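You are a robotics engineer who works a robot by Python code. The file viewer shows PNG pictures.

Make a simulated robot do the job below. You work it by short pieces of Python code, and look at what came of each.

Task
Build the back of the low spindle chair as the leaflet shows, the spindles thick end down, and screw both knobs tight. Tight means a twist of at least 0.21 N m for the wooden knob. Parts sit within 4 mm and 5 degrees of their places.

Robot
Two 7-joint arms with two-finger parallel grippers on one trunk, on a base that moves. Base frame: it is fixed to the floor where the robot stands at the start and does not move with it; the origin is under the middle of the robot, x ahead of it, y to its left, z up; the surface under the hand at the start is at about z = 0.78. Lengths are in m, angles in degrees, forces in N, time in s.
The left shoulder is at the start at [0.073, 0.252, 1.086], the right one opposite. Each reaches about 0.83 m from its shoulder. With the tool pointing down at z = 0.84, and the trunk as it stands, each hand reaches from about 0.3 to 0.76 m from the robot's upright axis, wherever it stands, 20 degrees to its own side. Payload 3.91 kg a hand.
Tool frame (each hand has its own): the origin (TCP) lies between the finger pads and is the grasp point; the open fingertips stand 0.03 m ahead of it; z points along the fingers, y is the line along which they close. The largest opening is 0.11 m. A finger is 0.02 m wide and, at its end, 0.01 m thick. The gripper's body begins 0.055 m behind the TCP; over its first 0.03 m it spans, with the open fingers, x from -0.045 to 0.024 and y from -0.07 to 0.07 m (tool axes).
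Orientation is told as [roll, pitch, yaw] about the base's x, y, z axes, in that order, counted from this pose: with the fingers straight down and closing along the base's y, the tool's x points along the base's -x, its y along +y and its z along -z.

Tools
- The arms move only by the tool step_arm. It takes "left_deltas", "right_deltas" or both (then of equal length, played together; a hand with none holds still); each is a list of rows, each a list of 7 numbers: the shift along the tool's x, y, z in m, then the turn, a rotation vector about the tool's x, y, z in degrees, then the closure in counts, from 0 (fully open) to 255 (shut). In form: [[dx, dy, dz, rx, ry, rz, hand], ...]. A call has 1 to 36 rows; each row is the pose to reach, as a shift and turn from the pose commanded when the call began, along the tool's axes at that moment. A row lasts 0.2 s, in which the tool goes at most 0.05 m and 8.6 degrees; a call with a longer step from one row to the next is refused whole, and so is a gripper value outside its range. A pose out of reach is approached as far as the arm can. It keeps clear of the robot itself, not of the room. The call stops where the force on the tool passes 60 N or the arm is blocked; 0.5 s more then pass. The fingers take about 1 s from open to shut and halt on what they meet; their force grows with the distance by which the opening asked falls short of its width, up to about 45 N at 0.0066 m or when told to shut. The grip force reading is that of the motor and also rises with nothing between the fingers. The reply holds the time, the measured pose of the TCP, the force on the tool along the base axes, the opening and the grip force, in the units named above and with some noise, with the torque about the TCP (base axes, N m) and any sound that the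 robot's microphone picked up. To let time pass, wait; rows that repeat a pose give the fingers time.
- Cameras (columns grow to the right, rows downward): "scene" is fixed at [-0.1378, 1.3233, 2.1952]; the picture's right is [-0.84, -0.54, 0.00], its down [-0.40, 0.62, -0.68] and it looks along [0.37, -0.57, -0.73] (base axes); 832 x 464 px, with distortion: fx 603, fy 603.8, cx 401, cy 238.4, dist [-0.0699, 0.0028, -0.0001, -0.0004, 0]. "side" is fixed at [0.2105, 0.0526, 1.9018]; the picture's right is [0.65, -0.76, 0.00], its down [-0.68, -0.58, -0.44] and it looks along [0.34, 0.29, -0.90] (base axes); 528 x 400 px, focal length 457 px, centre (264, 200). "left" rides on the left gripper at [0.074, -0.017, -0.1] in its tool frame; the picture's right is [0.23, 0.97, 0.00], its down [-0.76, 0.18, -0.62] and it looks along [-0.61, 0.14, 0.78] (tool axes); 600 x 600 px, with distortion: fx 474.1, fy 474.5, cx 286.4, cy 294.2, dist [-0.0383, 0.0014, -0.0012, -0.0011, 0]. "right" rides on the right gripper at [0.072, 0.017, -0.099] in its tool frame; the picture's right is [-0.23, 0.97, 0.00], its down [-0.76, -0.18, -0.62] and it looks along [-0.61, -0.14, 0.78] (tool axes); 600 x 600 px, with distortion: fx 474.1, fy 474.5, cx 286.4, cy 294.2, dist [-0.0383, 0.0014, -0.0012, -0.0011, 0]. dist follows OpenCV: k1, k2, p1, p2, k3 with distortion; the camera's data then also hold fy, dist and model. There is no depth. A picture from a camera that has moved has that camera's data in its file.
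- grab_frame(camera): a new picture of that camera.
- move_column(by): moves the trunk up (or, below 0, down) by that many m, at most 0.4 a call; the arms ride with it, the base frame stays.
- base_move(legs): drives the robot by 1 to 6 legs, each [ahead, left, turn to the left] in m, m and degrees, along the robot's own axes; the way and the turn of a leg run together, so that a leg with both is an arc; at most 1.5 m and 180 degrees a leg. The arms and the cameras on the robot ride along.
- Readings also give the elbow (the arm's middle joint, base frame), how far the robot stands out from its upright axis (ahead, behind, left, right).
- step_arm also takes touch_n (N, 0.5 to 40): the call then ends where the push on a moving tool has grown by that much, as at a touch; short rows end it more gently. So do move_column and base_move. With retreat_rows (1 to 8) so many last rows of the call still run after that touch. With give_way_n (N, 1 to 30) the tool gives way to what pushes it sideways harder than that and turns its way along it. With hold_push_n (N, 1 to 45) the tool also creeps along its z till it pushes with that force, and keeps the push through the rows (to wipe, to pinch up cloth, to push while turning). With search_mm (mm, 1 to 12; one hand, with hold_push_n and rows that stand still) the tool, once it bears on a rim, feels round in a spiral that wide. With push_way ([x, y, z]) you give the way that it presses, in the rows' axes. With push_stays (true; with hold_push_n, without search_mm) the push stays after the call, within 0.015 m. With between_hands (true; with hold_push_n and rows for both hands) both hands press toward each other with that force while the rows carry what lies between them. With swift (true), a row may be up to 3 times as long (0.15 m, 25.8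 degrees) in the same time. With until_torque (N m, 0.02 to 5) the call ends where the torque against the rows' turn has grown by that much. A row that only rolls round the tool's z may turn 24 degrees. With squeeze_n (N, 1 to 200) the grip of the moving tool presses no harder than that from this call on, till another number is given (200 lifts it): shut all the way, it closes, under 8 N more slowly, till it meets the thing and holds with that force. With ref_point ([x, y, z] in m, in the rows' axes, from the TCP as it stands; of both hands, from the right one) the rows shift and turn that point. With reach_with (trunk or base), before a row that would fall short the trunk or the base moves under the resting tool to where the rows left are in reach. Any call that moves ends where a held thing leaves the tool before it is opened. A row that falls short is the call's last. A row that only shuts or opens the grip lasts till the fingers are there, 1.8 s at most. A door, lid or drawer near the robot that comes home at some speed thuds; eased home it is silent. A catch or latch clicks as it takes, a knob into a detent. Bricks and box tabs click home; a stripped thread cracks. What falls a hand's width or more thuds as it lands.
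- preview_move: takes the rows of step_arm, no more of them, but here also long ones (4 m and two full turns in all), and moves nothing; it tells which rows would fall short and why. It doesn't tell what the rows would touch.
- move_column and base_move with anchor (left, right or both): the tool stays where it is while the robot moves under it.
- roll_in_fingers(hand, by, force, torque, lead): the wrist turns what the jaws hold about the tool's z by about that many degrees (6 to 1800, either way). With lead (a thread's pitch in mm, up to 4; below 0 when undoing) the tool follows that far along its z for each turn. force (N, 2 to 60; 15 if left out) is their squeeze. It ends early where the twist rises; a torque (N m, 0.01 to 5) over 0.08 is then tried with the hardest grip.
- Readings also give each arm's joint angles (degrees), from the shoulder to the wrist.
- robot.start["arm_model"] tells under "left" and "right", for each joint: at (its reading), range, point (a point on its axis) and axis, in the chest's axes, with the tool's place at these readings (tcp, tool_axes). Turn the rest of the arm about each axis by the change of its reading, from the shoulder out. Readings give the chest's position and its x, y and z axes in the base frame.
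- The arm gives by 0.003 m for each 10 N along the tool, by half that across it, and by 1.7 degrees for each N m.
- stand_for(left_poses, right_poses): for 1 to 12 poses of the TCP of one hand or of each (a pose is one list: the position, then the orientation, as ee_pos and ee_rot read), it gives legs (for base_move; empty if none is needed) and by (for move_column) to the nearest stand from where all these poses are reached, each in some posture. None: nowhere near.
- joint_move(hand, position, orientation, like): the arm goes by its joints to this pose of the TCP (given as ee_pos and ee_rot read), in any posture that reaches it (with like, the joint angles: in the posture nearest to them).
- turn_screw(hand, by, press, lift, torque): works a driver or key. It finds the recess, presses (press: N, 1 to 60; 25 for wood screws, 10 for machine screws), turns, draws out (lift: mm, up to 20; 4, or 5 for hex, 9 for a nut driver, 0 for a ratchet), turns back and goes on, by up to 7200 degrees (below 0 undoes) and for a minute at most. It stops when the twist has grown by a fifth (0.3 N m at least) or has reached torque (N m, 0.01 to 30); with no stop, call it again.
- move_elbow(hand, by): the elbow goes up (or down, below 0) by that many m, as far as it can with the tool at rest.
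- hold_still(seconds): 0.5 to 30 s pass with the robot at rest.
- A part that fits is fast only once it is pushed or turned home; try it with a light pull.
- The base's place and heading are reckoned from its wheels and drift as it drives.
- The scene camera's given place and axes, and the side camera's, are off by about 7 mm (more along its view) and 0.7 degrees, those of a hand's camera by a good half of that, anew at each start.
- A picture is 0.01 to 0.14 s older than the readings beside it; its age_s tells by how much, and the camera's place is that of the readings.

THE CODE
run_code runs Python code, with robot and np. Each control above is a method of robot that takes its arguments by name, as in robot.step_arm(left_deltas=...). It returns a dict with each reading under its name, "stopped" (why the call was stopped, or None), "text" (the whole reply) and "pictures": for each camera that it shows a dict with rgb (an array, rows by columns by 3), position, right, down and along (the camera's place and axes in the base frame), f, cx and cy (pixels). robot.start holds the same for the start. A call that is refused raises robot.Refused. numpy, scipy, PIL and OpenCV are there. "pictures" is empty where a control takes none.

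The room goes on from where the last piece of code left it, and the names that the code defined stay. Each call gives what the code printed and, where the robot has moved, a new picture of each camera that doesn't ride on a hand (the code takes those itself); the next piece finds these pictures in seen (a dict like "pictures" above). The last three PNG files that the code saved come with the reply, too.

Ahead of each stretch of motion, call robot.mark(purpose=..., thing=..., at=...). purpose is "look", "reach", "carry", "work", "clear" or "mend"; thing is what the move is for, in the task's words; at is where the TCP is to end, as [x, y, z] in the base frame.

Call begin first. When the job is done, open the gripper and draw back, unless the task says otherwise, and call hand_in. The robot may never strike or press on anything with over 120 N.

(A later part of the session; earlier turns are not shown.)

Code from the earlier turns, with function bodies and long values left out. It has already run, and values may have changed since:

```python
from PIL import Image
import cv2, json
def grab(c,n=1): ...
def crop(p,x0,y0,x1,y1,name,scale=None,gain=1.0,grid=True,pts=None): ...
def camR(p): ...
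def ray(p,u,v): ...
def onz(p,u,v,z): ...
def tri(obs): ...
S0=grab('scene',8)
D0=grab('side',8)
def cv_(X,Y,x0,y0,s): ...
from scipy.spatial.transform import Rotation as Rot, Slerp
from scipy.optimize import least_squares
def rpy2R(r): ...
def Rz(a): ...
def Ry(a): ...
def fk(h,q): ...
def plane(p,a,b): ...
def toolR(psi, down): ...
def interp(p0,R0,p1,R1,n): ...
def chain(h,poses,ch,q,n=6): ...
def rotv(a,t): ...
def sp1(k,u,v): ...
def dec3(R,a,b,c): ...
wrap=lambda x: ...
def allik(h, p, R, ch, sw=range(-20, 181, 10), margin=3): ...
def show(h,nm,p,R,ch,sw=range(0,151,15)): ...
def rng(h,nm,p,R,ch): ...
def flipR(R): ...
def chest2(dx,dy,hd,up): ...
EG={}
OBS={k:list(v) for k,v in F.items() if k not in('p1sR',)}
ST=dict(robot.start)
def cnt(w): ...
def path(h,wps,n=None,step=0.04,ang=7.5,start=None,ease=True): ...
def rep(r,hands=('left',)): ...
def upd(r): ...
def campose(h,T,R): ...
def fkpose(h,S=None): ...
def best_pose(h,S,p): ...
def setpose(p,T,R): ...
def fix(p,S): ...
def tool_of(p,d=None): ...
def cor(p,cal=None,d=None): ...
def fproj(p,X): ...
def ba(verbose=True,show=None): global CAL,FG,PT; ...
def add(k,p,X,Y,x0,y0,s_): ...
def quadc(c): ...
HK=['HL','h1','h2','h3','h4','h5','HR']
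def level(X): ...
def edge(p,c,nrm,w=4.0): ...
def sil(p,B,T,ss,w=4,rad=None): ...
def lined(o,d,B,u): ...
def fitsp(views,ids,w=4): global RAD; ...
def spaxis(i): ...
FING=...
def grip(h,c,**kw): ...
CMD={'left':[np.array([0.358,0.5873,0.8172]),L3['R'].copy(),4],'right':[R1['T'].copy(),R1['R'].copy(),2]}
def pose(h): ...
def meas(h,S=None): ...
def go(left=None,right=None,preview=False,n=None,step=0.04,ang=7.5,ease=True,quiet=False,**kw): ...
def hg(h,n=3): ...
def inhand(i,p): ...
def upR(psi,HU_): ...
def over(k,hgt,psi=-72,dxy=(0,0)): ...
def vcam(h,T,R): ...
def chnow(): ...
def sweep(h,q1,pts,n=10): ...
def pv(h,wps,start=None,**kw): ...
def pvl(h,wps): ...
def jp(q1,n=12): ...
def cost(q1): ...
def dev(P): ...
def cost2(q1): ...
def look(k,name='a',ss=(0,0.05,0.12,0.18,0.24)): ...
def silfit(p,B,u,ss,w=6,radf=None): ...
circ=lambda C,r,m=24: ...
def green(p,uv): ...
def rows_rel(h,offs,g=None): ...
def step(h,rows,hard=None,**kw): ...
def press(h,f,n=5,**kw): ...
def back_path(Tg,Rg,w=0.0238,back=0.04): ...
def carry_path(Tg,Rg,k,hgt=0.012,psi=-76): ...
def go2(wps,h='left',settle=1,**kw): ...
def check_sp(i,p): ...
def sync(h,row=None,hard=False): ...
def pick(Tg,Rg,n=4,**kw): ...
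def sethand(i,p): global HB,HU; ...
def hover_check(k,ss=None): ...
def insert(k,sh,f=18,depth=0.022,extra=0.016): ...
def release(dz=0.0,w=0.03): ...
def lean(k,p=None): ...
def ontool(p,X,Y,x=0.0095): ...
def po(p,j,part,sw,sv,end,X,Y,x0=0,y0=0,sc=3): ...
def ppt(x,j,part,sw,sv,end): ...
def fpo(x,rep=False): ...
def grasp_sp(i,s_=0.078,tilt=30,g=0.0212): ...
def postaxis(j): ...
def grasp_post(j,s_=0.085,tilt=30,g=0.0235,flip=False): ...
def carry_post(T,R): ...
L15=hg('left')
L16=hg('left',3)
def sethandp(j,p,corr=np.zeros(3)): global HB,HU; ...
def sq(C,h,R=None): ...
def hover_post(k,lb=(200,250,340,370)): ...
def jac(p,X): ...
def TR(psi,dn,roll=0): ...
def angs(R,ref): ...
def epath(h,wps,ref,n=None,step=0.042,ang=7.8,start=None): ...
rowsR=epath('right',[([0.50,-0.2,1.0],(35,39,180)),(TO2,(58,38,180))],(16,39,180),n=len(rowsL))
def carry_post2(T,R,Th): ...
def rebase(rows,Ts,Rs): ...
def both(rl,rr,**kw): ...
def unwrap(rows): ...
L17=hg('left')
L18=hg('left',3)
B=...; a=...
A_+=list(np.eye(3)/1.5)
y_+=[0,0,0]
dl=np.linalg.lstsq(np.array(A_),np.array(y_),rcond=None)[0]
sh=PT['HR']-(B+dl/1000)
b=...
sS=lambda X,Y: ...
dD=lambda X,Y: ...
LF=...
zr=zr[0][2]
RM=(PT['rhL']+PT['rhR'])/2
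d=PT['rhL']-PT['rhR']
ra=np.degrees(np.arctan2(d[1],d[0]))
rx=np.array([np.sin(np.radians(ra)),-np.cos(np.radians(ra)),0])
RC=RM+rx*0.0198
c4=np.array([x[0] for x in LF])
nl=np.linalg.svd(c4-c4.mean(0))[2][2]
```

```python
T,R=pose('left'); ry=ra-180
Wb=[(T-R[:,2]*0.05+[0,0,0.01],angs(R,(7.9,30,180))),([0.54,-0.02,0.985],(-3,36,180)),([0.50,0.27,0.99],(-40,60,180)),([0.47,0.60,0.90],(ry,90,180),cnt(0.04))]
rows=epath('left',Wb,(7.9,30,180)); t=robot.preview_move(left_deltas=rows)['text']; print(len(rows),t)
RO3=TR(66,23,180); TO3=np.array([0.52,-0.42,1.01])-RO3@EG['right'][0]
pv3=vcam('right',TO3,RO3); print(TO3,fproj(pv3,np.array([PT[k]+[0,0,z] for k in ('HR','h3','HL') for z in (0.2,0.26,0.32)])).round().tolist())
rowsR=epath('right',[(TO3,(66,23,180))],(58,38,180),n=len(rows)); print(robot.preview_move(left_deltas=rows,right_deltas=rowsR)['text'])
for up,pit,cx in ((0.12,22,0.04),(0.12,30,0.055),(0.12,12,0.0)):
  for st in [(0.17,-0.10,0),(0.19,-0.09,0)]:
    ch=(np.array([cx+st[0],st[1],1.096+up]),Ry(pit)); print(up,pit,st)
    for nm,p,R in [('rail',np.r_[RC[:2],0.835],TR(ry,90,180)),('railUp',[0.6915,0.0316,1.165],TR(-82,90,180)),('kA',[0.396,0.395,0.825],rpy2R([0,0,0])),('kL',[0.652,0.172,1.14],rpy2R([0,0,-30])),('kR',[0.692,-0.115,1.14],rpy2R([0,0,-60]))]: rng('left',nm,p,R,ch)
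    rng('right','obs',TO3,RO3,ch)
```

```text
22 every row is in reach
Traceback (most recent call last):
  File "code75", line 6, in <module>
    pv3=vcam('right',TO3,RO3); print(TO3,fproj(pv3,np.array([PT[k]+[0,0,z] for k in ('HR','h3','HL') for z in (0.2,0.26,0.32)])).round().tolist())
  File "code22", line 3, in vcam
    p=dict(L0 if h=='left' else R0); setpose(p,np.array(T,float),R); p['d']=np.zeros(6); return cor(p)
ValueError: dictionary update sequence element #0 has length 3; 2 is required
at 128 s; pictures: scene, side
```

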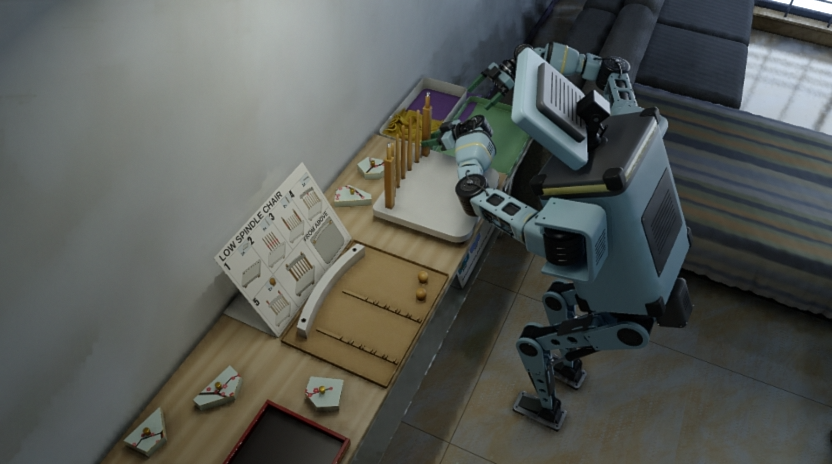

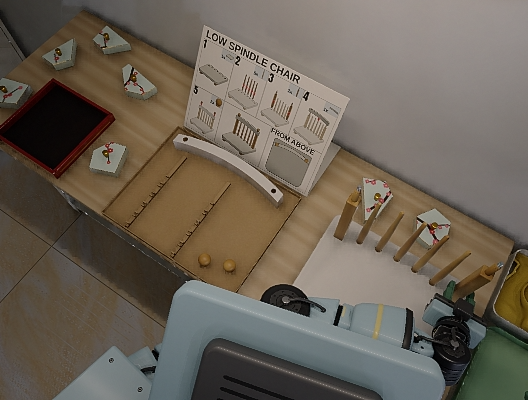

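```python
def vcam(h,T,R):
    p=dict(FING[0][0] if h=='left' else FING[4][0]); setpose(p,np.array(T,float),R); p['d']=np.zeros(6); return cor(p)
pv3=vcam('right',TO3,RO3); print(TO3,fproj(pv3,np.array([PT[k]+[0,0,z] for k in ('HR','h3','HL') for z in (0.2,0.26,0.32)])).round().tolist())
rowsR=epath('right',[(TO3,(66,23,180))],(58,38,180),n=len(rows)); print(robot.preview_move(left_deltas=rows,right_deltas=rowsR)['text'])
for up,pit,cx in ((0.12,24,0.045),(0.12,12,0.0)):
  for st in [(0.17,-0.10,0),(0.19,-0.09,0)]:
    ch=(np.array([cx+st[0],st[1],1.096+up]),Ry(pit)); print(up,pit,st)
    for nm,p,R in [('rail',np.r_[RC[:2],0.835],TR(ry,90,180)),('railUp',[0.6915,0.0316,1.165],TR(-82,90,180)),('kA',[0.396,0.395,0.825],rpy2R([0,0,0])),('kL',[0.652,0.172,1.14],rpy2R([0,0,-30])),('kR',[0.692,-0.115,1.14],rpy2R([0,0,-60]))]: rng('left',nm,p,R,ch)
    rng('right','obs',TO3,RO3,ch)
```

```text
[ 0.5839 -0.3177  1.038 ] [[291.0, 209.0], [306.0, 285.0], [320.0, 355.0], [360.0, 183.0], [369.0, 241.0], [378.0, 296.0], [431.0, 163.0], [437.0, 212.0], [443.0, 259.0]]
every row is in reach
0.12 24 (0.17, -0.1, 0)
   rail [0, 10, 20, 30, 40, 50, 60, 70, 80, 90, 100, 110, 120, 130] [ 83  68 -78  59  89 -69 -93] [0.37 0.45 1.13]
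   railUp [80, 90, 100, 110, 120, 130, 140] [136  29 -96  90 109 -95 -21] [0.52 0.28 1.32]
   kA [100, 110, 120, 130, 140, 150] [ 135  116 -143  125   62  -69   18] [0.12 0.46 1.14]
   kL [80, 90, 100, 110, 120] [ 143   51 -107  105  109  -91   21] [0.44 0.39 1.31]
   kR [80, 90, 100, 110, 120, 130, 140, 150, 160] [130   6 -92  75 106 -94   9] [0.55 0.16 1.3 ]
   obs [0, 10, 20, 30, 40, 50, 60, 70, 80, 90, 100] [ 115   84 -111  131  138  -18  -67] [ 0.3  -0.68  1.2 ]
0.12 24 (0.19, -0.09, 0)
   rail [0, 10, 20, 30, 40, 50, 60, 70, 80, 90, 100, 110, 120, 130] [ 78  72 -74  67  87 -69 -88] [0.36 0.47 1.14]
   railUp [80, 90, 100, 110, 120, 130, 140] [136  29 -95  94 110 -94 -17] [0.54 0.3  1.32]
   kA [100, 110, 120, 130, 140, 150, 170] [ 133  120 -142  128   59  -70   18] [0.12 0.46 1.14]
   kL [80, 90, 100, 110, 120] [ 144   52 -107  110  110  -91   25] [0.45 0.41 1.32]
   kR [80, 90, 100, 110, 120, 130, 140, 150, 160] [131   6 -92  79 106 -94  13] [0.57 0.17 1.3 ]
   obs [0, 10, 20, 30, 40, 50, 60, 70, 80, 90, 100] [ 119   88 -116  134  138  -20  -69] [ 0.29 -0.67  1.2 ]
0.12 12 (0.17, -0.1, 0)
   rail [0, 10, 20, 30, 40, 50, 60, 70, 80, 90, 100, 110, 120, 130, 140] [ 77  57 -84  42  93 -70 -99] [0.38 0.42 1.13]
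   railUp [80, 90, 100, 110, 120, 130, 140] [122  24 -97  78 108 -95 -28] [0.49 0.26 1.32]
   kA [110, 120, 130] [ 116  102 -141  120   67  -60   25] [0.15 0.48 1.18]
   kL [80, 90, 100, 110, 120, 130] [ 127   47 -106   95  107  -92   16] [0.42 0.37 1.31]
   kR [70, 80, 90, 100, 110, 120, 130, 140, 150] [117   2 -93  61 105 -95   0] [0.51 0.13 1.3 ]
   obs [0, 10, 20, 30, 40, 50, 60, 70, 80, 90, 100] [ 100   78 -107  123  144  -20  -71] [ 0.29 -0.67  1.2 ]
0.12 12 (0.19, -0.09, 0)
   rail [0, 10, 20, 30, 40, 50, 60, 70, 80, 90, 100, 110, 120, 130] [ 75  63 -82  54  90 -69 -93] [0.37 0.44 1.13]
   railUp [80, 90, 100, 110, 120, 130, 140] [123  25 -96  83 108 -95 -24] [0.51 0.27 1.32]
   kA [110, 120, 130] [ 113  105 -139  123   64  -61   27] [0.15 0.49 1.18]
   kL [80, 90, 100, 110, 120, 130] [ 128   48 -105  100  108  -91   20] [0.43 0.39 1.31]
   kR [70, 80, 90, 100, 110, 120, 130, 140, 150, 160] [117   3 -93  66 105 -94   4] [0.53 0.15 1.3 ]
   obs [0, 10, 20, 30, 40, 50, 60, 70, 80, 90, 100] [ 100   82 -107  126  144  -21  -72] [ 0.29 -0.67  1.2 ]
at 128 s; pictures: scene, side
```

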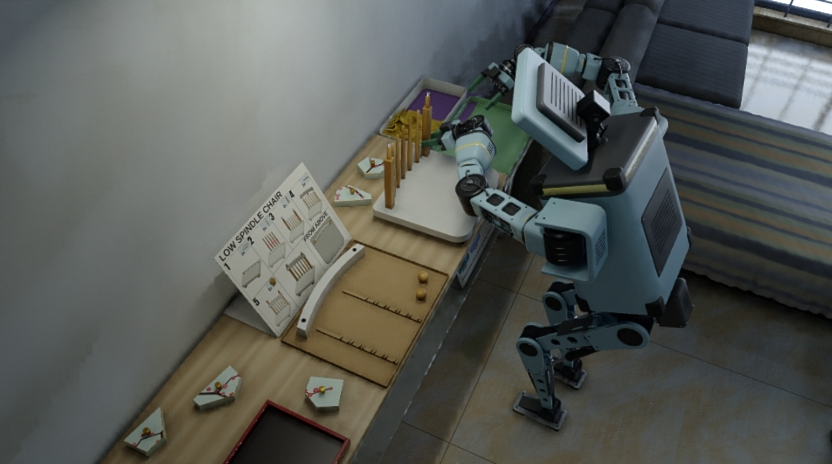

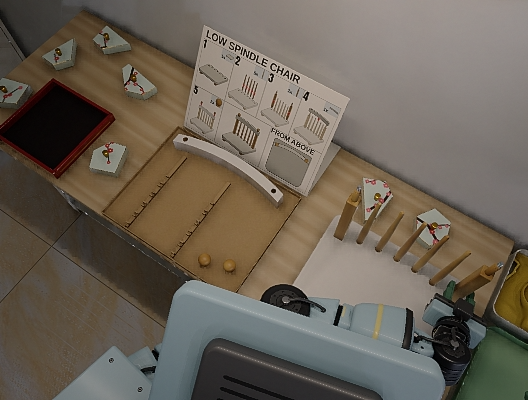

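```python
robot.mark(purpose='reach',thing='top rail',at=[float(RC[0]),float(RC[1]),0.835])
r=both(rows,rowsR)
R4=hg('right'); L19=hg('left')
r=robot.move_column(by=0.12,anchor='right'); upd(r); rep(r,('left','right')); print(r['chest position'],r['chest axes'],r['robot x, y, heading'],r['stands out'])
crop(R4,150,50,600,400,'b.png',scale=3,pts=fproj(cor(R4),np.array([PT[k]+[0,0,z] for k in HK for z in ((0.2003,0.2455,0.2596) if k in('HL','HR') else (0.218,))])))
```

```text
t 133.4 stopped None
left [0.4699, 0.5998, 0.9023] [0.1, 0.3, -83.4] F [-0.6, 0.7, 1.2] T [0.0, -0.03, 0.0] w 0.0394 0.0 q [90.3, 77.4, -50.7, 80.7, 81.9, -98.1, -82.9] el [0.1652, 0.5693, 1.0517]
right [0.5835, -0.3173, 1.0386] [0.3, -66.6, 65.1] F [0.0, -0.1, 0.0] T [0.03, -0.03, 0.0] w 0.1102 0.0 q [118.8, 70.1, -82.3, 90.6, 144.1, -52.9, -62.2] el [0.2136, -0.5547, 1.0837]
["left joints allow a turn about the tool's z of: [90.0, -250.0]", "right joints allow a turn about the tool's z of: [240.0, -120.0]"]
  read-aim [0.1 0.  2.3] [ 0.29 -0.06 -0.16]
  read-aim [-0.3  0.7  0.7] [-0.32  0.27 -0.56]
t 135.9 stopped None
left [0.4707, 0.5996, 1.0205] [0.0, 0.1, -83.3] F [-0.9, 0.9, 0.3] T [-0.01, 0.02, -0.01] w 0.0394 0.0 q [70.1, 65.4, -33.4, 71.3, 68.4, -105.1, -87.8] el [0.1747, 0.5479, 1.1403]
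right [0.5845, -0.318, 1.0371] [0.7, -66.6, 65.3] F [0.4, 0.0, -0.3] T [0.03, 0.0, 0.03] w 0.1102 0.1 q [95.0, 62.1, -89.4, 78.2, 155.1, -48.5, -84.2] el [0.2176, -0.5313, 1.1733]
[0.0186, -0.0004, 1.2197] [[0.9539, 0.0, -0.3003], [0.0, 1.0, 0.0], [0.3003, 0.0, 0.9539]] [-0.0024, 0.0017, 0.1] [0.656, 0.28, 0.697, 0.595]
at 136 s; pictures: scene, side, b.png
```

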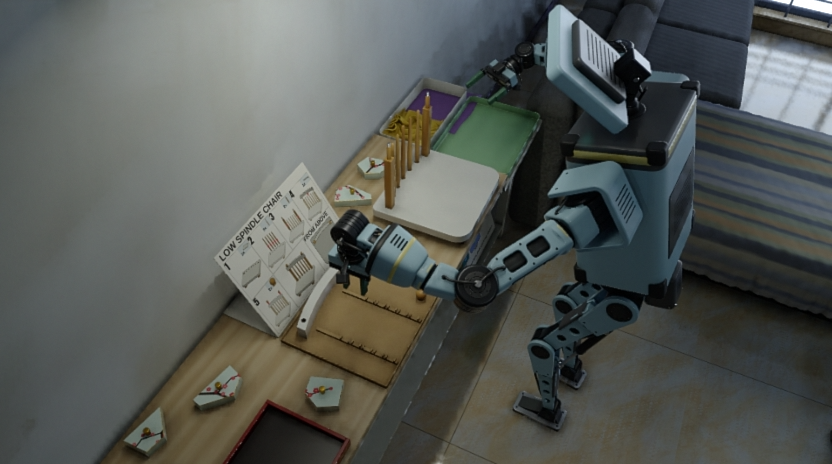

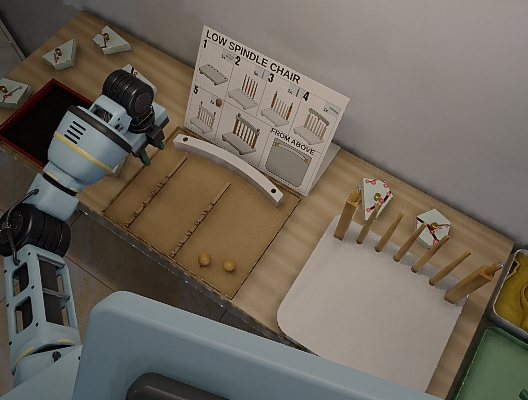

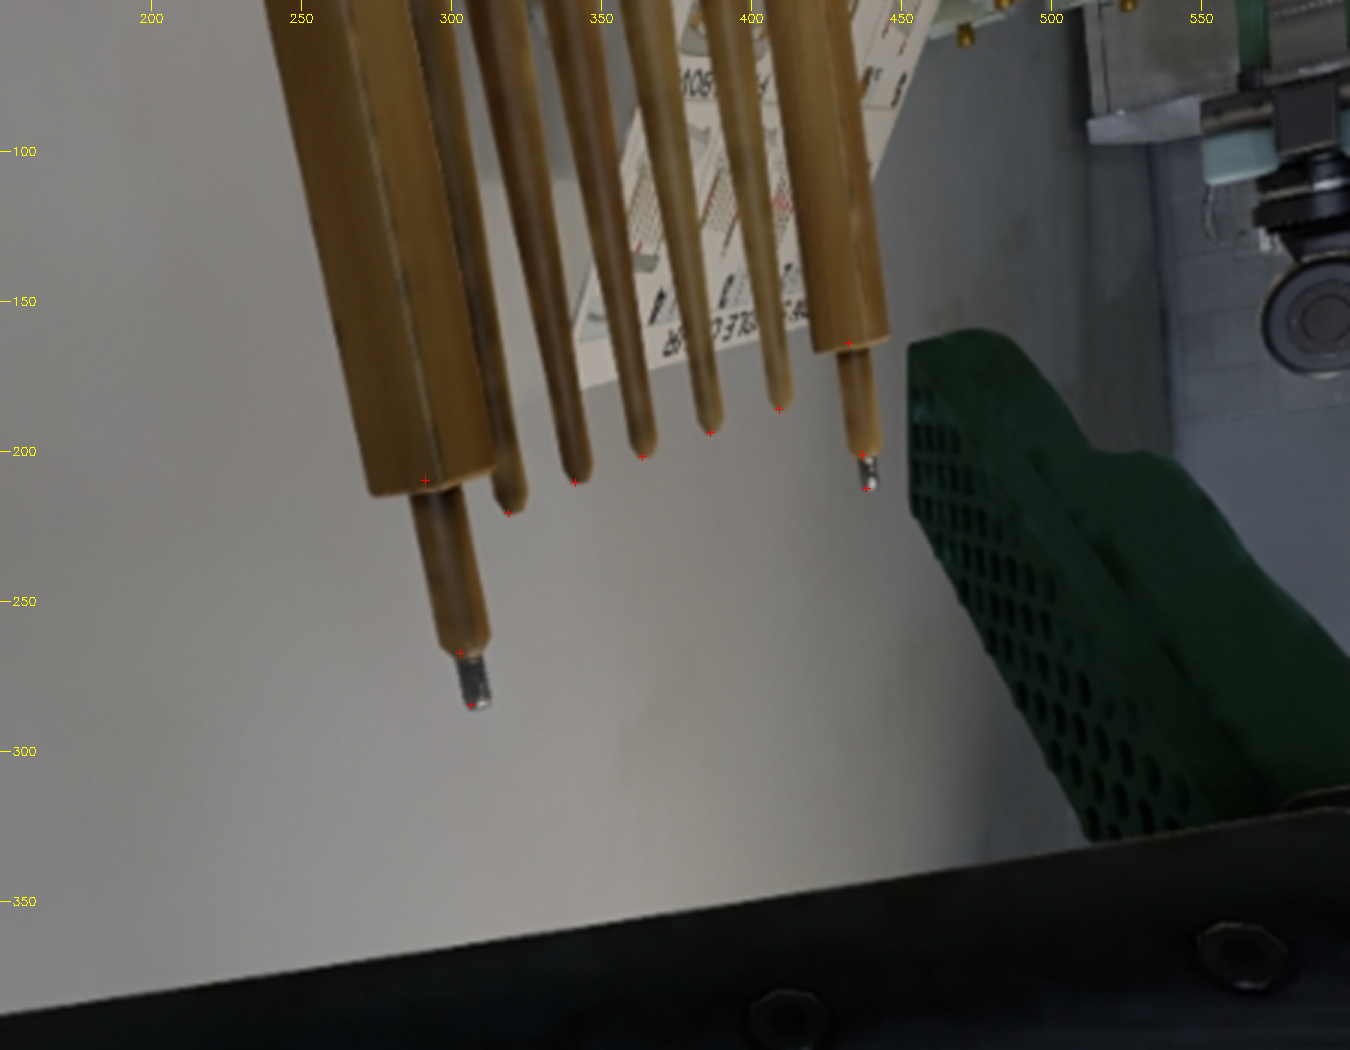

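```python
c0=chnow(); od=np.array(ST['robot x, y, heading'])
def chat(x,y,th): return (Rz(th)@(c0[0]-[od[0],od[1],0])+[x,y,0],Rz(th)@c0[1])
Tr,Rr=meas('right')
for st in [(0.20,-0.105,7),(0.19,-0.08,4)]:
    ch=chat(*st); print(st)
    for nm,p,R in [('rail',np.r_[RC[:2],0.835],TR(ry,90,180)),('railUp',[0.6915,0.0316,1.165],TR(-82,90,180)),('kA',[0.396,0.395,0.825],rpy2R([0,0,0])),('kB',[0.4245,0.3376,0.825],rpy2R([0,0,0])),('kL',[0.652,0.172,1.14],rpy2R([0,0,-30])),('kR',[0.692,-0.115,1.14],rpy2R([0,0,-60]))]: rng('left',nm,p,R,ch)
    for f in (0.33,0.66,1): show('right',f,Tr,Rr,chat(*(np.array(st)*f)),range(40,111,20))
```

```text
(0.2, -0.105, 7)
   rail [0, 10, 20, 30, 40, 50, 60, 70, 80, 90, 100, 110, 120, 130, 140] [ 85  55 -87  49  91 -69 -97] [0.37 0.43 1.13]
   railUp [80, 90, 100, 110, 120, 130, 140, 150] [127  20 -94  84 108 -95 -25] [0.5  0.27 1.32]
   kA [120] [ 55  94 -81 121  68 -52  28] [0.18 0.48 1.21]
   kB [110] [ 50  86 -72 125  62 -61  39] [0.2  0.48 1.18]
   kL [80, 90, 100, 110, 120, 130] [ 131   43 -102  100  108  -91   18] [0.43 0.38 1.31]
   kR [70, 80, 90, 100, 110, 120, 130, 140, 150, 160] [123  -2 -91  69 105 -94   4] [0.53 0.15 1.3 ]
0.33
     40 [ 36  42   1 102  97 -74 -49] [ 0.23 -0.5   0.99]
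     40 [ 36  42   1 102 -83  74 131] [ 0.23 -0.5   0.99]
     60 [ 39  57 -14 102 111 -59 -54] [ 0.22 -0.56  1.05]
     60 [ 39  57 -14 102 -69  59 126] [ 0.22 -0.56  1.05]
     80 [ 54  70 -42 102 129 -45 -64] [ 0.23 -0.59  1.12]
     80 [ 54  70 -42 102 -51  45 116] [ 0.23 -0.59  1.12]
     100 [ 102   75 -101  102  157  -35  -84] [ 0.24 -0.6   1.2 ]
     100 [ 102   75 -101  102  -23   35   96] [ 0.24 -0.6   1.2 ]
0.66
     40 [ 20  40  13 120  94 -73 -41] [ 0.25 -0.53  0.96]
     40 [ 20  40  13 120 -86  73 139] [ 0.25 -0.53  0.96]
     60 [ 16  57   4 120 104 -55 -45] [ 0.24 -0.6   1.03]
     60 [ 16  57   4 120 -76  55 135] [ 0.24 -0.6   1.03]
     80 [ 17  73  -8 120 119 -39 -54] [ 0.25 -0.63  1.11]
     80 [ 17  73  -8 120 -61  39 126] [ 0.25 -0.63  1.11]
     100 [  99   86 -100  120  148  -26  -77] [ 0.27 -0.64  1.2 ]
     100 [  99   86 -100  120  -32   26  103] [ 0.27 -0.64  1.2 ]
1
     40 [  5  35  22 137  90 -72 -36] [ 0.26 -0.56  0.95]
     40 [  5  35  22 137 -90  72 144] [ 0.26 -0.56  0.95]
     60 [ -4  52  19 137  96 -53 -37] [ 0.26 -0.62  1.02]
     60 [ -4  52  19 137 -84  53 143] [ 0.26 -0.62  1.02]
     80 [-16  69  21 137 106 -34 -42] [ 0.27 -0.67  1.11]
     80 [-16  69  21 137 -74  34 138] [ 0.27 -0.67  1.11]
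     100 [ 111   96 -116  137  131  -17  -63] [ 0.3  -0.68  1.2 ]
     100 [ 111   96 -116  137  -49   17  117] [ 0.3  -0.68  1.2 ]
(0.19, -0.08, 4)
   rail [0, 10, 20, 30, 40, 50, 60, 70, 80, 90, 100, 110, 120, 130] [ 83  60 -86  57  89 -69 -91] [0.37 0.46 1.14]
   railUp [80, 90, 100, 110, 120, 130, 140, 150] [127  20 -94  83 108 -95 -23] [0.51 0.28 1.32]
   kA [120, 130] [ 70  95 -98 125  64 -53  34] [0.19 0.51 1.21]
   kB [110] [ 39  86 -62 128  59 -61  45] [0.22 0.5  1.18]
   kL [80, 90, 100, 110, 120, 130] [ 131   43 -102  101  108  -91   22] [0.44 0.4  1.31]
   kR [70, 80, 90, 100, 110, 120, 130, 140, 150, 160] [123  -3 -92  66 105 -94   5] [0.53 0.15 1.3 ]
0.33
     40 [ 38  42  -1  99  98 -75 -51] [ 0.23 -0.5   0.99]
     40 [ 38  42  -1  99 -82  75 129] [ 0.23 -0.5   0.99]
     60 [ 42  56 -17  99 112 -60 -55] [ 0.22 -0.55  1.05]
     60 [ 42  56 -17  99 -68  60 125] [ 0.22 -0.55  1.05]
     80 [ 58  69 -45  99 131 -46 -65] [ 0.22 -0.58  1.12]
     80 [ 58  69 -45  99 -49  46 115] [ 0.22 -0.58  1.12]
     100 [ 102   73 -101   99  158  -37  -85] [ 0.24 -0.59  1.2 ]
     100 [ 102   73 -101   99  -22   37   95] [ 0.24 -0.59  1.2 ]
0.66
     40 [ 24  41  10 116  95 -74 -44] [ 0.24 -0.52  0.97]
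     40 [ 24  41  10 116 -85  74 136] [ 0.24 -0.52  0.97]
     60 [ 22  57  -1 116 107 -57 -48] [ 0.23 -0.58  1.03]
     60 [ 22  57  -1 116 -73  57 132] [ 0.23 -0.58  1.03]
     80 [ 28  73 -18 116 123 -41 -57] [ 0.24 -0.62  1.11]
     80 [ 28  73 -18 116 -57  41 123] [ 0.24 -0.62  1.11]
     100 [ 101   83 -102  116  151  -29  -80] [ 0.26 -0.63  1.2 ]
     100 [ 101   83 -102  116  -29   29  100] [ 0.26 -0.63  1.2 ]
1
     40 [ 10  37  19 131  93 -74 -39] [ 0.26 -0.54  0.95]
     40 [ 10  37  19 131 -87  74 141] [ 0.26 -0.54  0.95]
     60 [  3  54  14 131 101 -55 -41] [ 0.25 -0.61  1.02]
     60 [  3  54  14 131 -79  55 139] [ 0.25 -0.61  1.02]
     80 [ -6  71  13 131 113 -37 -49] [ 0.26 -0.65  1.11]
     80 [ -6  71  13 131 -67  37 131] [ 0.26 -0.65  1.11]
     100 [ 116   93 -119  131  140  -22  -72] [ 0.28 -0.66  1.2 ]
     100 [ 116   93 -119  131  -40   22  108] [ 0.28 -0.66  1.2 ]
at 136 s; pictures: none, as the robot has not moved
```

```python
Sx=grab('scene',3); Dx=grab('side',3)
Image.fromarray(cv2.resize(Sx['rgb'].astype(np.uint8),None,fx=2,fy=2,interpolation=cv2.INTER_CUBIC)).save('s.png')
Image.fromarray(cv2.resize(Dx['rgb'].astype(np.uint8),None,fx=2,fy=2,interpolation=cv2.INTER_CUBIC)).save('d.png')
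Image.fromarray(R4['rgb'].astype(np.uint8)).save('r.png')
```

```text
at 136 s; pictures: s.png, d.png, r.png
```

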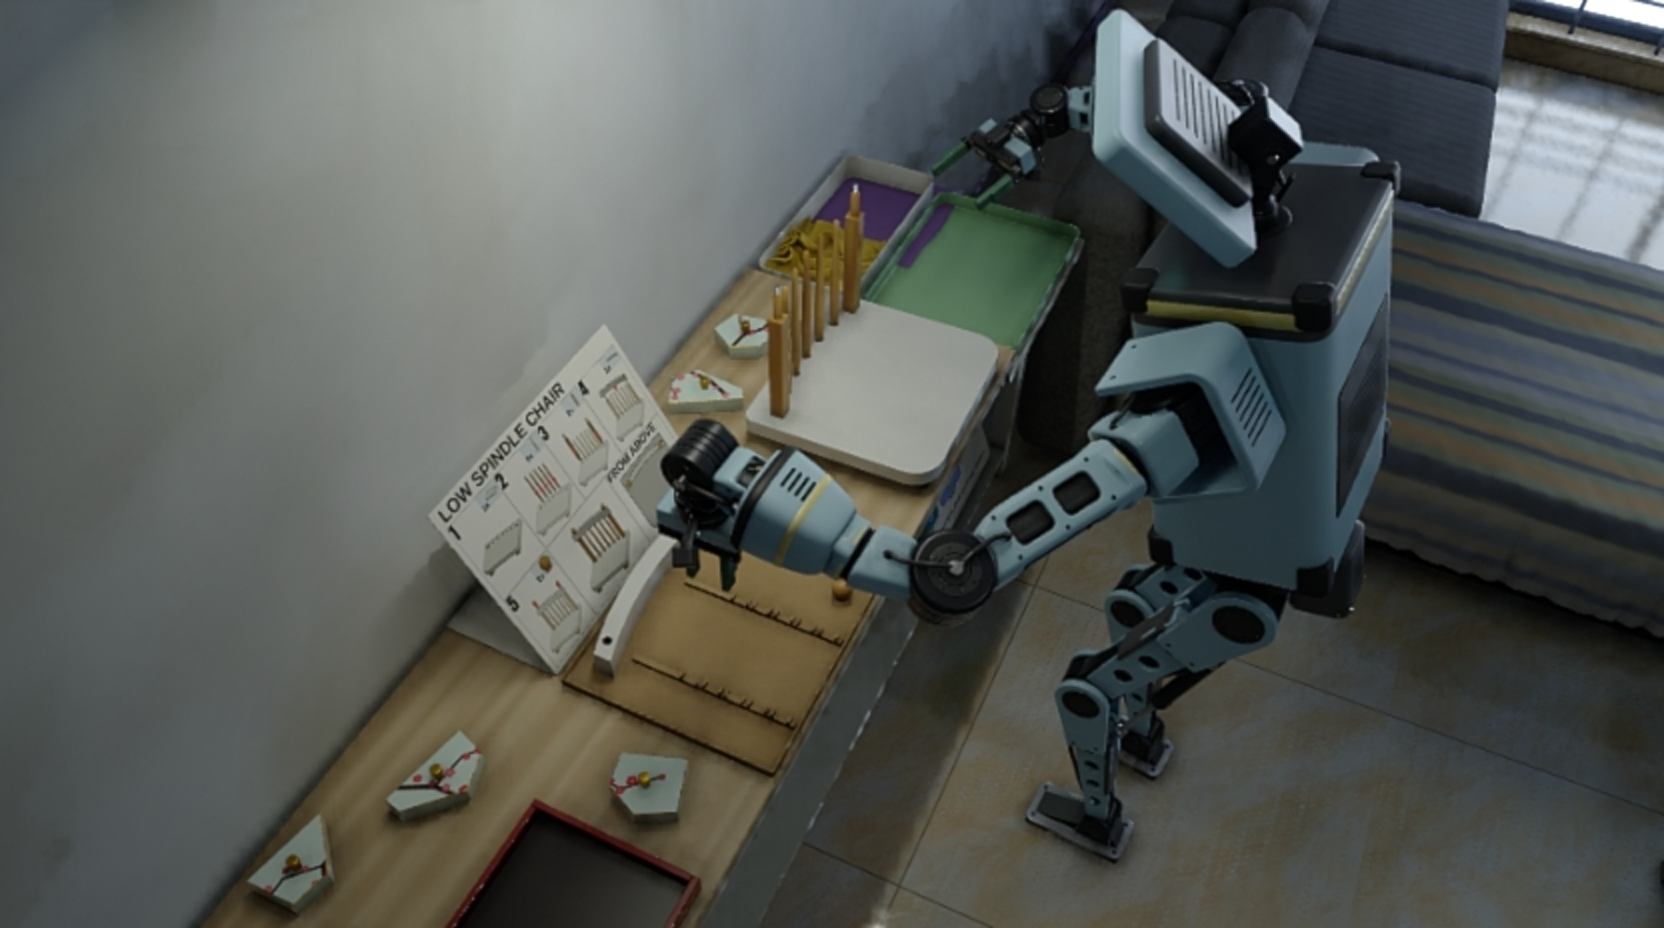

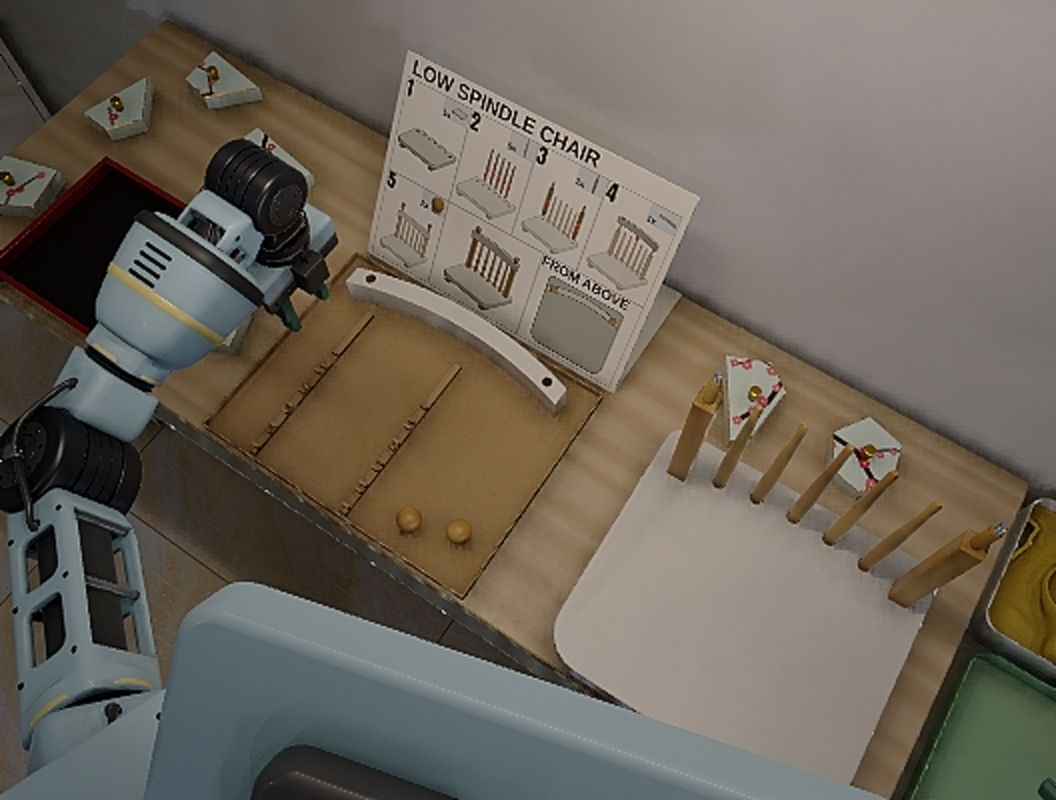

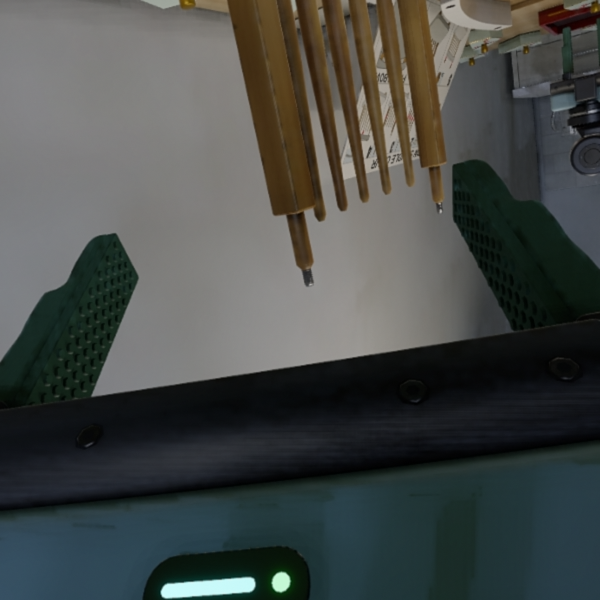

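```python
for h in ('left','right'):
    m=meas(h); CMD[h]=[m[0],CMD[h][1],1]
    print(h,np.round(m[0],4),np.round(np.degrees(Rot.from_matrix(m[1]@CMD[h][1].T).as_rotvec()),2))
L20=hg('left',4); R5=hg('right',4); S1=Sx; D1=Dx
print(ST['robot x, y, heading'],ST['stands out'])
od0=np.array(ST['robot x, y, heading'],float)
th=4.0-od0[2]
d=Rz(-od0[2]-th/2)@np.array([0.19-od0[0],-0.08-od0[1],0])
print(d,th)
robot.mark(purpose='reach',thing='top rail',at=[0.647,0.525,0.835])
r=robot.base_move(legs=[[float(d[0]),float(d[1]),float(th)]],anchor='right'); upd(r); rep(r,('left','right')); print(r['robot x, y, heading'],r['chest position'],r['stands out'])
for h in ('left','right'):
    m=meas(h); CMD[h]=[m[0],m[1],1]
L21=hg('left',4); R6=hg('right',4)
Image.fromarray(L21['rgb']).save('l.png'); Image.fromarray(R6['rgb']).save('r.png')
```

```text
left [0.4709 0.5992 1.0202] [-0.02  0.04 -0.03]
right [ 0.5843 -0.3177  1.0369] [-0.2   0.38 -0.01]
[-0.0024, 0.0017, 0.1] [0.656, 0.28, 0.697, 0.595]
[ 0.1894 -0.0885  0.    ] 3.9
t 140.8 stopped None
left [0.623, 0.5481, 1.0206] [0.1, 0.2, -79.3] F [-0.8, 0.1, -0.2] T [0.0, -0.01, 0.05] w 0.0394 0.0 q [70.1, 65.4, -33.4, 71.2, 68.4, -105.1, -87.8] el [0.3307, 0.4785, 1.1416]
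right [0.5848, -0.3163, 1.0379] [0.2, -66.5, 65.7] F [-0.2, -0.4, 0.6] T [0.01, -0.01, -0.01] w 0.1102 0.0 q [87.8, 92.1, -91.9, 131.3, 143.2, -20.8, -74.4] el [0.2871, -0.6616, 1.2058]
[0.1916, -0.0818, 3.7] [0.2114, -0.08, 1.2195] [0.53, 0.28, 0.697, 0.654]
at 141 s; pictures: scene, side, l.png, r.png
```

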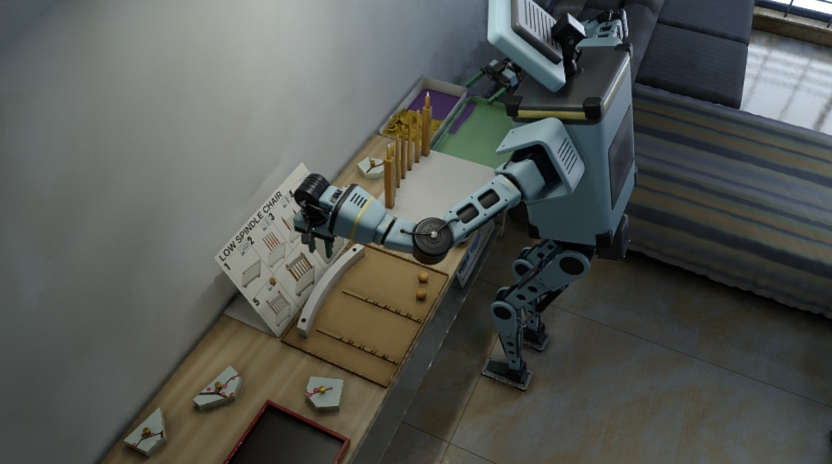

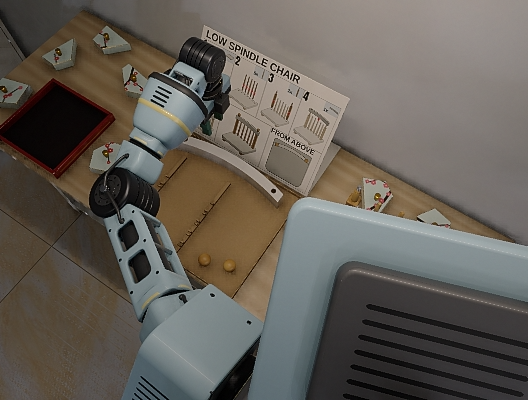

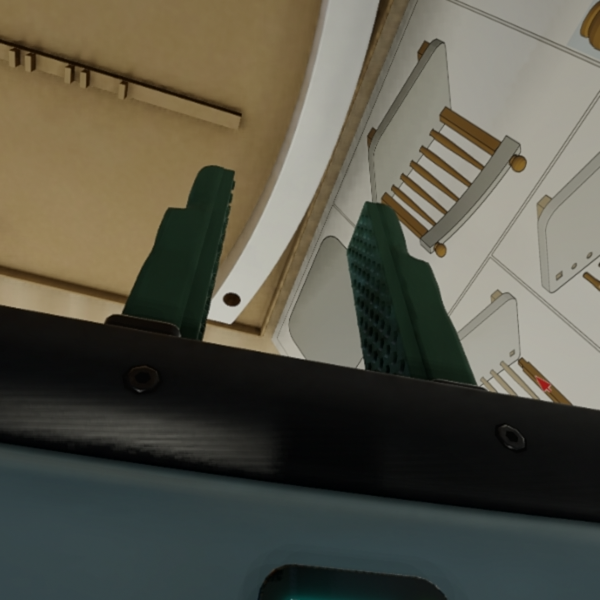

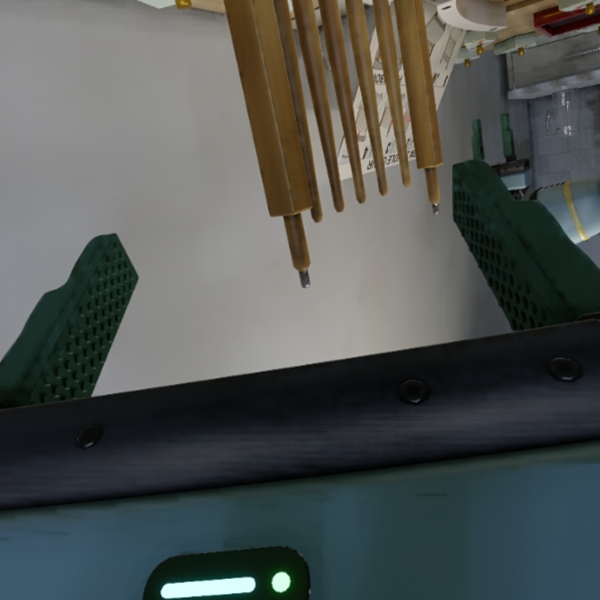

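```python
for i in range(3):
    g=robot.grab_frame(camera='left'); print(g.keys(), g['pictures']['left']['position'], g['pictures']['left']['along'])
# right camera: flow between R5 and R6
g5=cv2.cvtColor(R5['rgb'],cv2.COLOR_RGB2GRAY); g6=cv2.cvtColor(R6['rgb'],cv2.COLOR_RGB2GRAY)
zs=0.8387
X={'HRs':PT['HR']+[0,0,0.2596-0.004],'HLs':PT['HL']+[0,0,0.2596-0.004]}
for k in ['h1','h2','h3','h4','h5']: X[k]=PT[k]+[0,0,0.216]
X['rail']=np.array([0.645,0.36,0.81])
for k,v in X.items(): print(k,fproj(cor(R5),v).round(1),fproj(cor(R6),v).round(1))
p=cor(L21)
print('rhR',fproj(p,PT['rhR']))
crop(L21,170,230,330,390,'a.png',pts=fproj(p,PT['rhR']))
crop(L21,0,0,260,160,'b.png',pts=fproj(p,np.array([PT[k] for k in PT if k[0]=='A'])))
```

```text
dict_keys(['stopped', 'text', 'taken', 'pictures']) [0.592  0.6164 1.1213] [ 0.2508 -0.5685 -0.7835]
dict_keys(['stopped', 'text', 'taken', 'pictures']) [0.592  0.6164 1.1213] [ 0.2508 -0.5685 -0.7835]
dict_keys(['stopped', 'text', 'taken', 'pictures']) [0.592  0.6164 1.1213] [ 0.2508 -0.5685 -0.7835]
HRs [[306.4 282.3]] [[306.  282.7]]
HLs [[438.3 210.9]] [[438.2 211.8]]
h1 [[409.5 186.1]] [[409.4 186.8]]
h2 [[386.3 193.7]] [[386.2 194.3]]
h3 [[363.8 201.7]] [[363.7 202.2]]
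h4 [[341.5 210.5]] [[341.4 211. ]]
h5 [[319.3 220.5]] [[319.1 220.9]]
rail [[444.8  -9.7]] [[445.1  -8.7]]
rhR [[227.7433 297.9728]]
at 141 s; pictures: a.png, b.png
```

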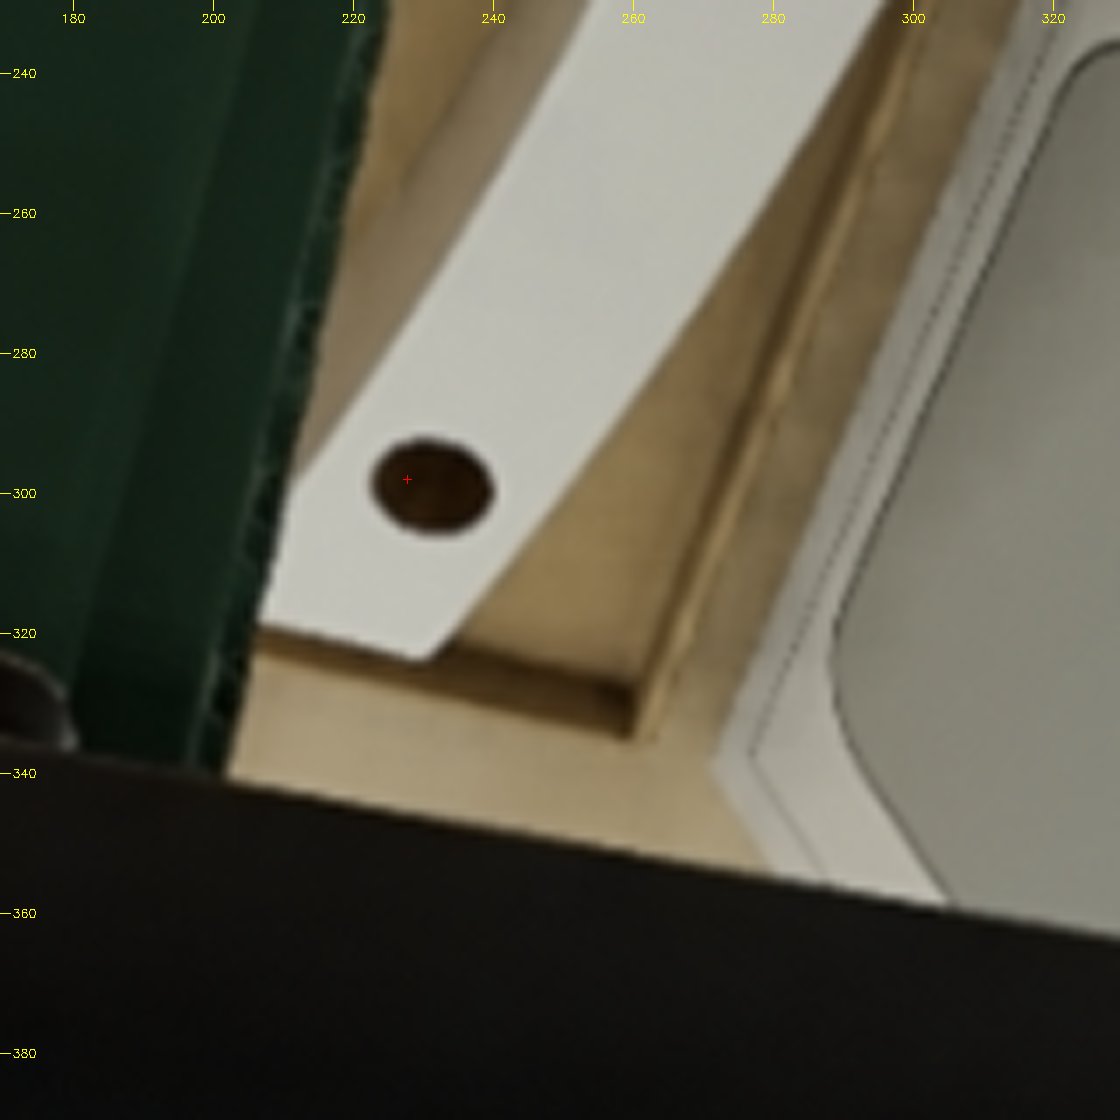

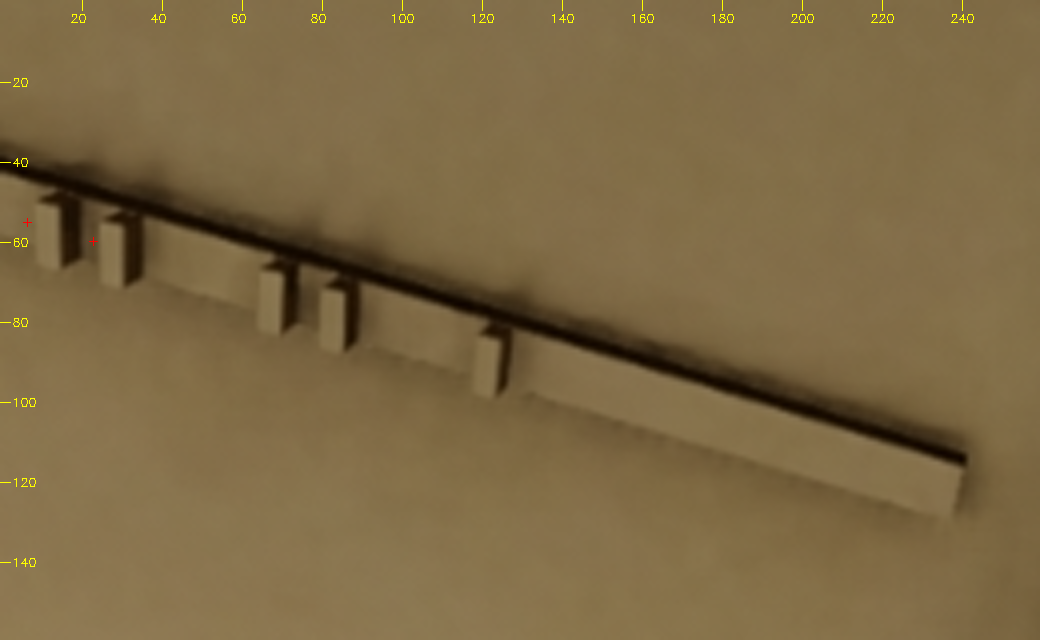

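```python
p=cor(L21)
for k in PT:
    if k[0]=='A': print(k,fproj(p,PT[k]).round(1))
for u,v in [(11.5,58),(28,63),(67,74.5),(83,79),(122,91)]: print(onz(p,u,v,0.7994).round(4))
print(onz(p,231.3,299.1,0.8295))
Image.fromarray(L20['rgb']).save('l.png')
p20=cor(L20)
print({k:fproj(p20,PT[k]).round(1) for k in PT if k[0] in 'Ak'})
pts5=np.array([[308,278],[439,208],[273,213],[313,207],[420,167],[445,163],[187,5],[487,48],[443,12],[345,180]],np.float32)
nx,st,er=cv2.calcOpticalFlowPyrLK(g5,g6,pts5.reshape(-1,1,2),None,winSize=(17,17),maxLevel=1)
print(np.c_[pts5,nx[:,0]-pts5].round(2))
```

```text
A1 [[-151.5    9. ]]
A2 [[-109.1   21.4]]
A3 [[-92.   26.5]]
A4 [[-50.7  38.4]]
A5 [[-34.2  43.2]]
A6 [[ 6.3 55.2]]
A7 [[22.8 59.9]]
[0.457  0.4813 0.7994]
[0.4672 0.4825 0.7994]
[0.4916 0.4855 0.7994]
[0.5017 0.4869 0.7994]
[0.5268 0.4897 0.7994]
[0.6473 0.3787 0.8295]
{'kA': array([[124. , 280.1]]), 'kB': array([[145.9, 335.6]]), 'A1': array([[ 91.6, 186.7]]), 'A2': array([[125.6, 194. ]]), 'A3': array([[139.3, 197. ]]), 'A4': array([[172.2, 203.8]]), 'A5': array([[185.4, 206.5]]), 'A6': array([[217.7, 213.5]]), 'A7': array([[230.8, 216.1]])}
[[308.   278.    -3.07  -0.57]
 [439.   208.    -3.1    0.55]
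 [273.   213.    -2.78  -0.57]
 [313.   207.    -2.72  -0.51]
 [420.   167.    -2.8    0.54]
 [445.   163.    -0.62   0.23]
 [187.     5.    -2.92  -1.3 ]
 [487.    48.    -3.32   1.15]
 [443.    12.    -2.98   0.74]
 [345.   180.    -2.81   0.63]]
at 141 s; pictures: l.png
```

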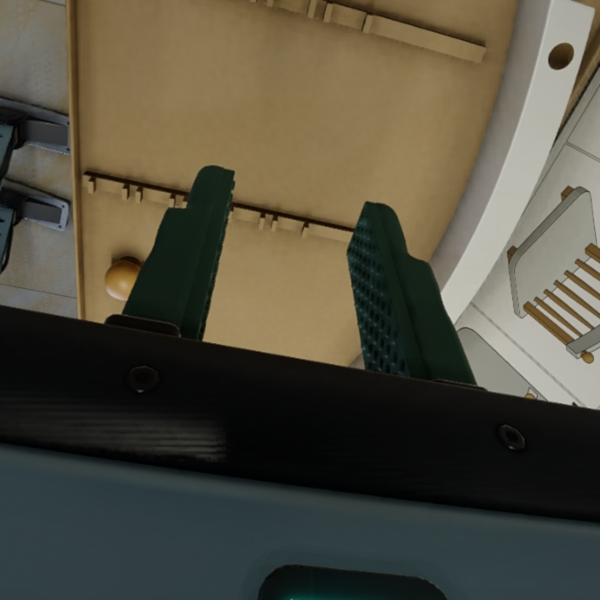

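```python
c5=cor(R5); c6=cor(R6)
# depths for the tracked points
dep=[0.24,0.5,0.235,0.24,0.5,None,0.45,1.2,0.75,1.1]
obs=[]
for (u,v),n_,dd in zip(pts5,nx[:,0],dep):
    if dd is None: continue
    o,dv=ray(c5,u,v); obs.append((o+dv*dd,n_))
def rs(x):
    q=dict(c5); R=Rot.from_rotvec(x[3:]).as_matrix()@camR(c5); q['position']=c5['position']+x[:3]; q['right'],q['down'],q['along']=R.T
    return np.r_[np.concatenate([(fproj(q,X_)[0]-n_)/0.2 for X_,n_ in obs]),x[:3]/0.002]
s=least_squares(rs,np.zeros(6)); print('true cam change',(s.x[:3]*1000).round(2),np.degrees(s.x[3:]).round(2),np.abs(s.fun).max())
print('reported',((c6['position']-c5['position'])*1000).round(2),np.degrees(Rot.from_matrix(camR(c6)@camR(c5).T).as_rotvec()).round(2))
# left check before drive
print('L20 rhL',onz(p20,561,55.5,0.8295),PT['rhL'])
crop(L20,520,15,600,95,'a.png',pts=fproj(p20,PT['rhL']))
print(RC,ra)
# rail edges in L21
im=cv2.cvtColor(L21['rgb'],cv2.COLOR_RGB2GRAY).astype(float)
for v in [10,40,70,100,130,160,190,220,250,280]:
    row=im[v-1:v+2].mean(0); g=np.gradient(row); 
    print(v,[(i,round(g[i])) for i in range(215,400) if abs(g[i])>7 and abs(g[i])>=abs(g[i-1]) and abs(g[i])>abs(g[i+1])])
crop(L21,200,0,420,340,'b.png')
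```

```text
true cam change [0.68 0.6  0.62] [-0.09 -0.18  0.37] 1.2356653867638556
reported [0.71 0.89 0.77] [-0.17 -0.07  0.05]
L20 rhL [0.6095 0.6669 0.8295] [0.6102 0.6662 0.8299]
[0.6469 0.5248 0.8298] 96.76684603401522
10 [(320, 14), (326, 15), (377, -46), (386, 10)]
40 [(314, 12), (320, 16), (369, -48), (374, 10), (378, 11), (393, 10)]
70 [(306, 10), (313, 18), (361, -34), (381, 10), (389, 14)]
100 [(298, 8), (304, 22), (351, -32), (369, 8), (376, 11), (394, -24)]
130 [(288, 8), (295, 25), (341, -33), (343, 11), (357, 11), (362, -8), (364, 14), (370, -29), (376, 11), (385, 17)]
160 [(284, 20), (329, -31), (344, 12), (352, 15), (368, -19), (373, 7)]
190 [(231, 20), (272, 21), (316, -35), (320, 8), (332, 11), (337, -10), (339, 12), (370, -29), (376, 9), (391, -25)]
220 [(223, 10), (225, -9), (228, 28), (259, 25), (301, -46), (304, 10), (308, 10), (319, 11), (327, 10), (346, -12), (350, 10), (358, -40), (398, 21)]
250 [(221, 30), (243, 24), (284, -36), (293, 18), (308, 12), (314, 11), (317, -23), (320, 8), (347, -30), (365, -10)]
280 [(215, 33), (225, 26), (264, -25), (278, -12), (281, 18), (295, 18), (302, 9), (304, -22), (307, 8), (351, -36), (356, 9)]
at 141 s; pictures: a.png, b.png
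```

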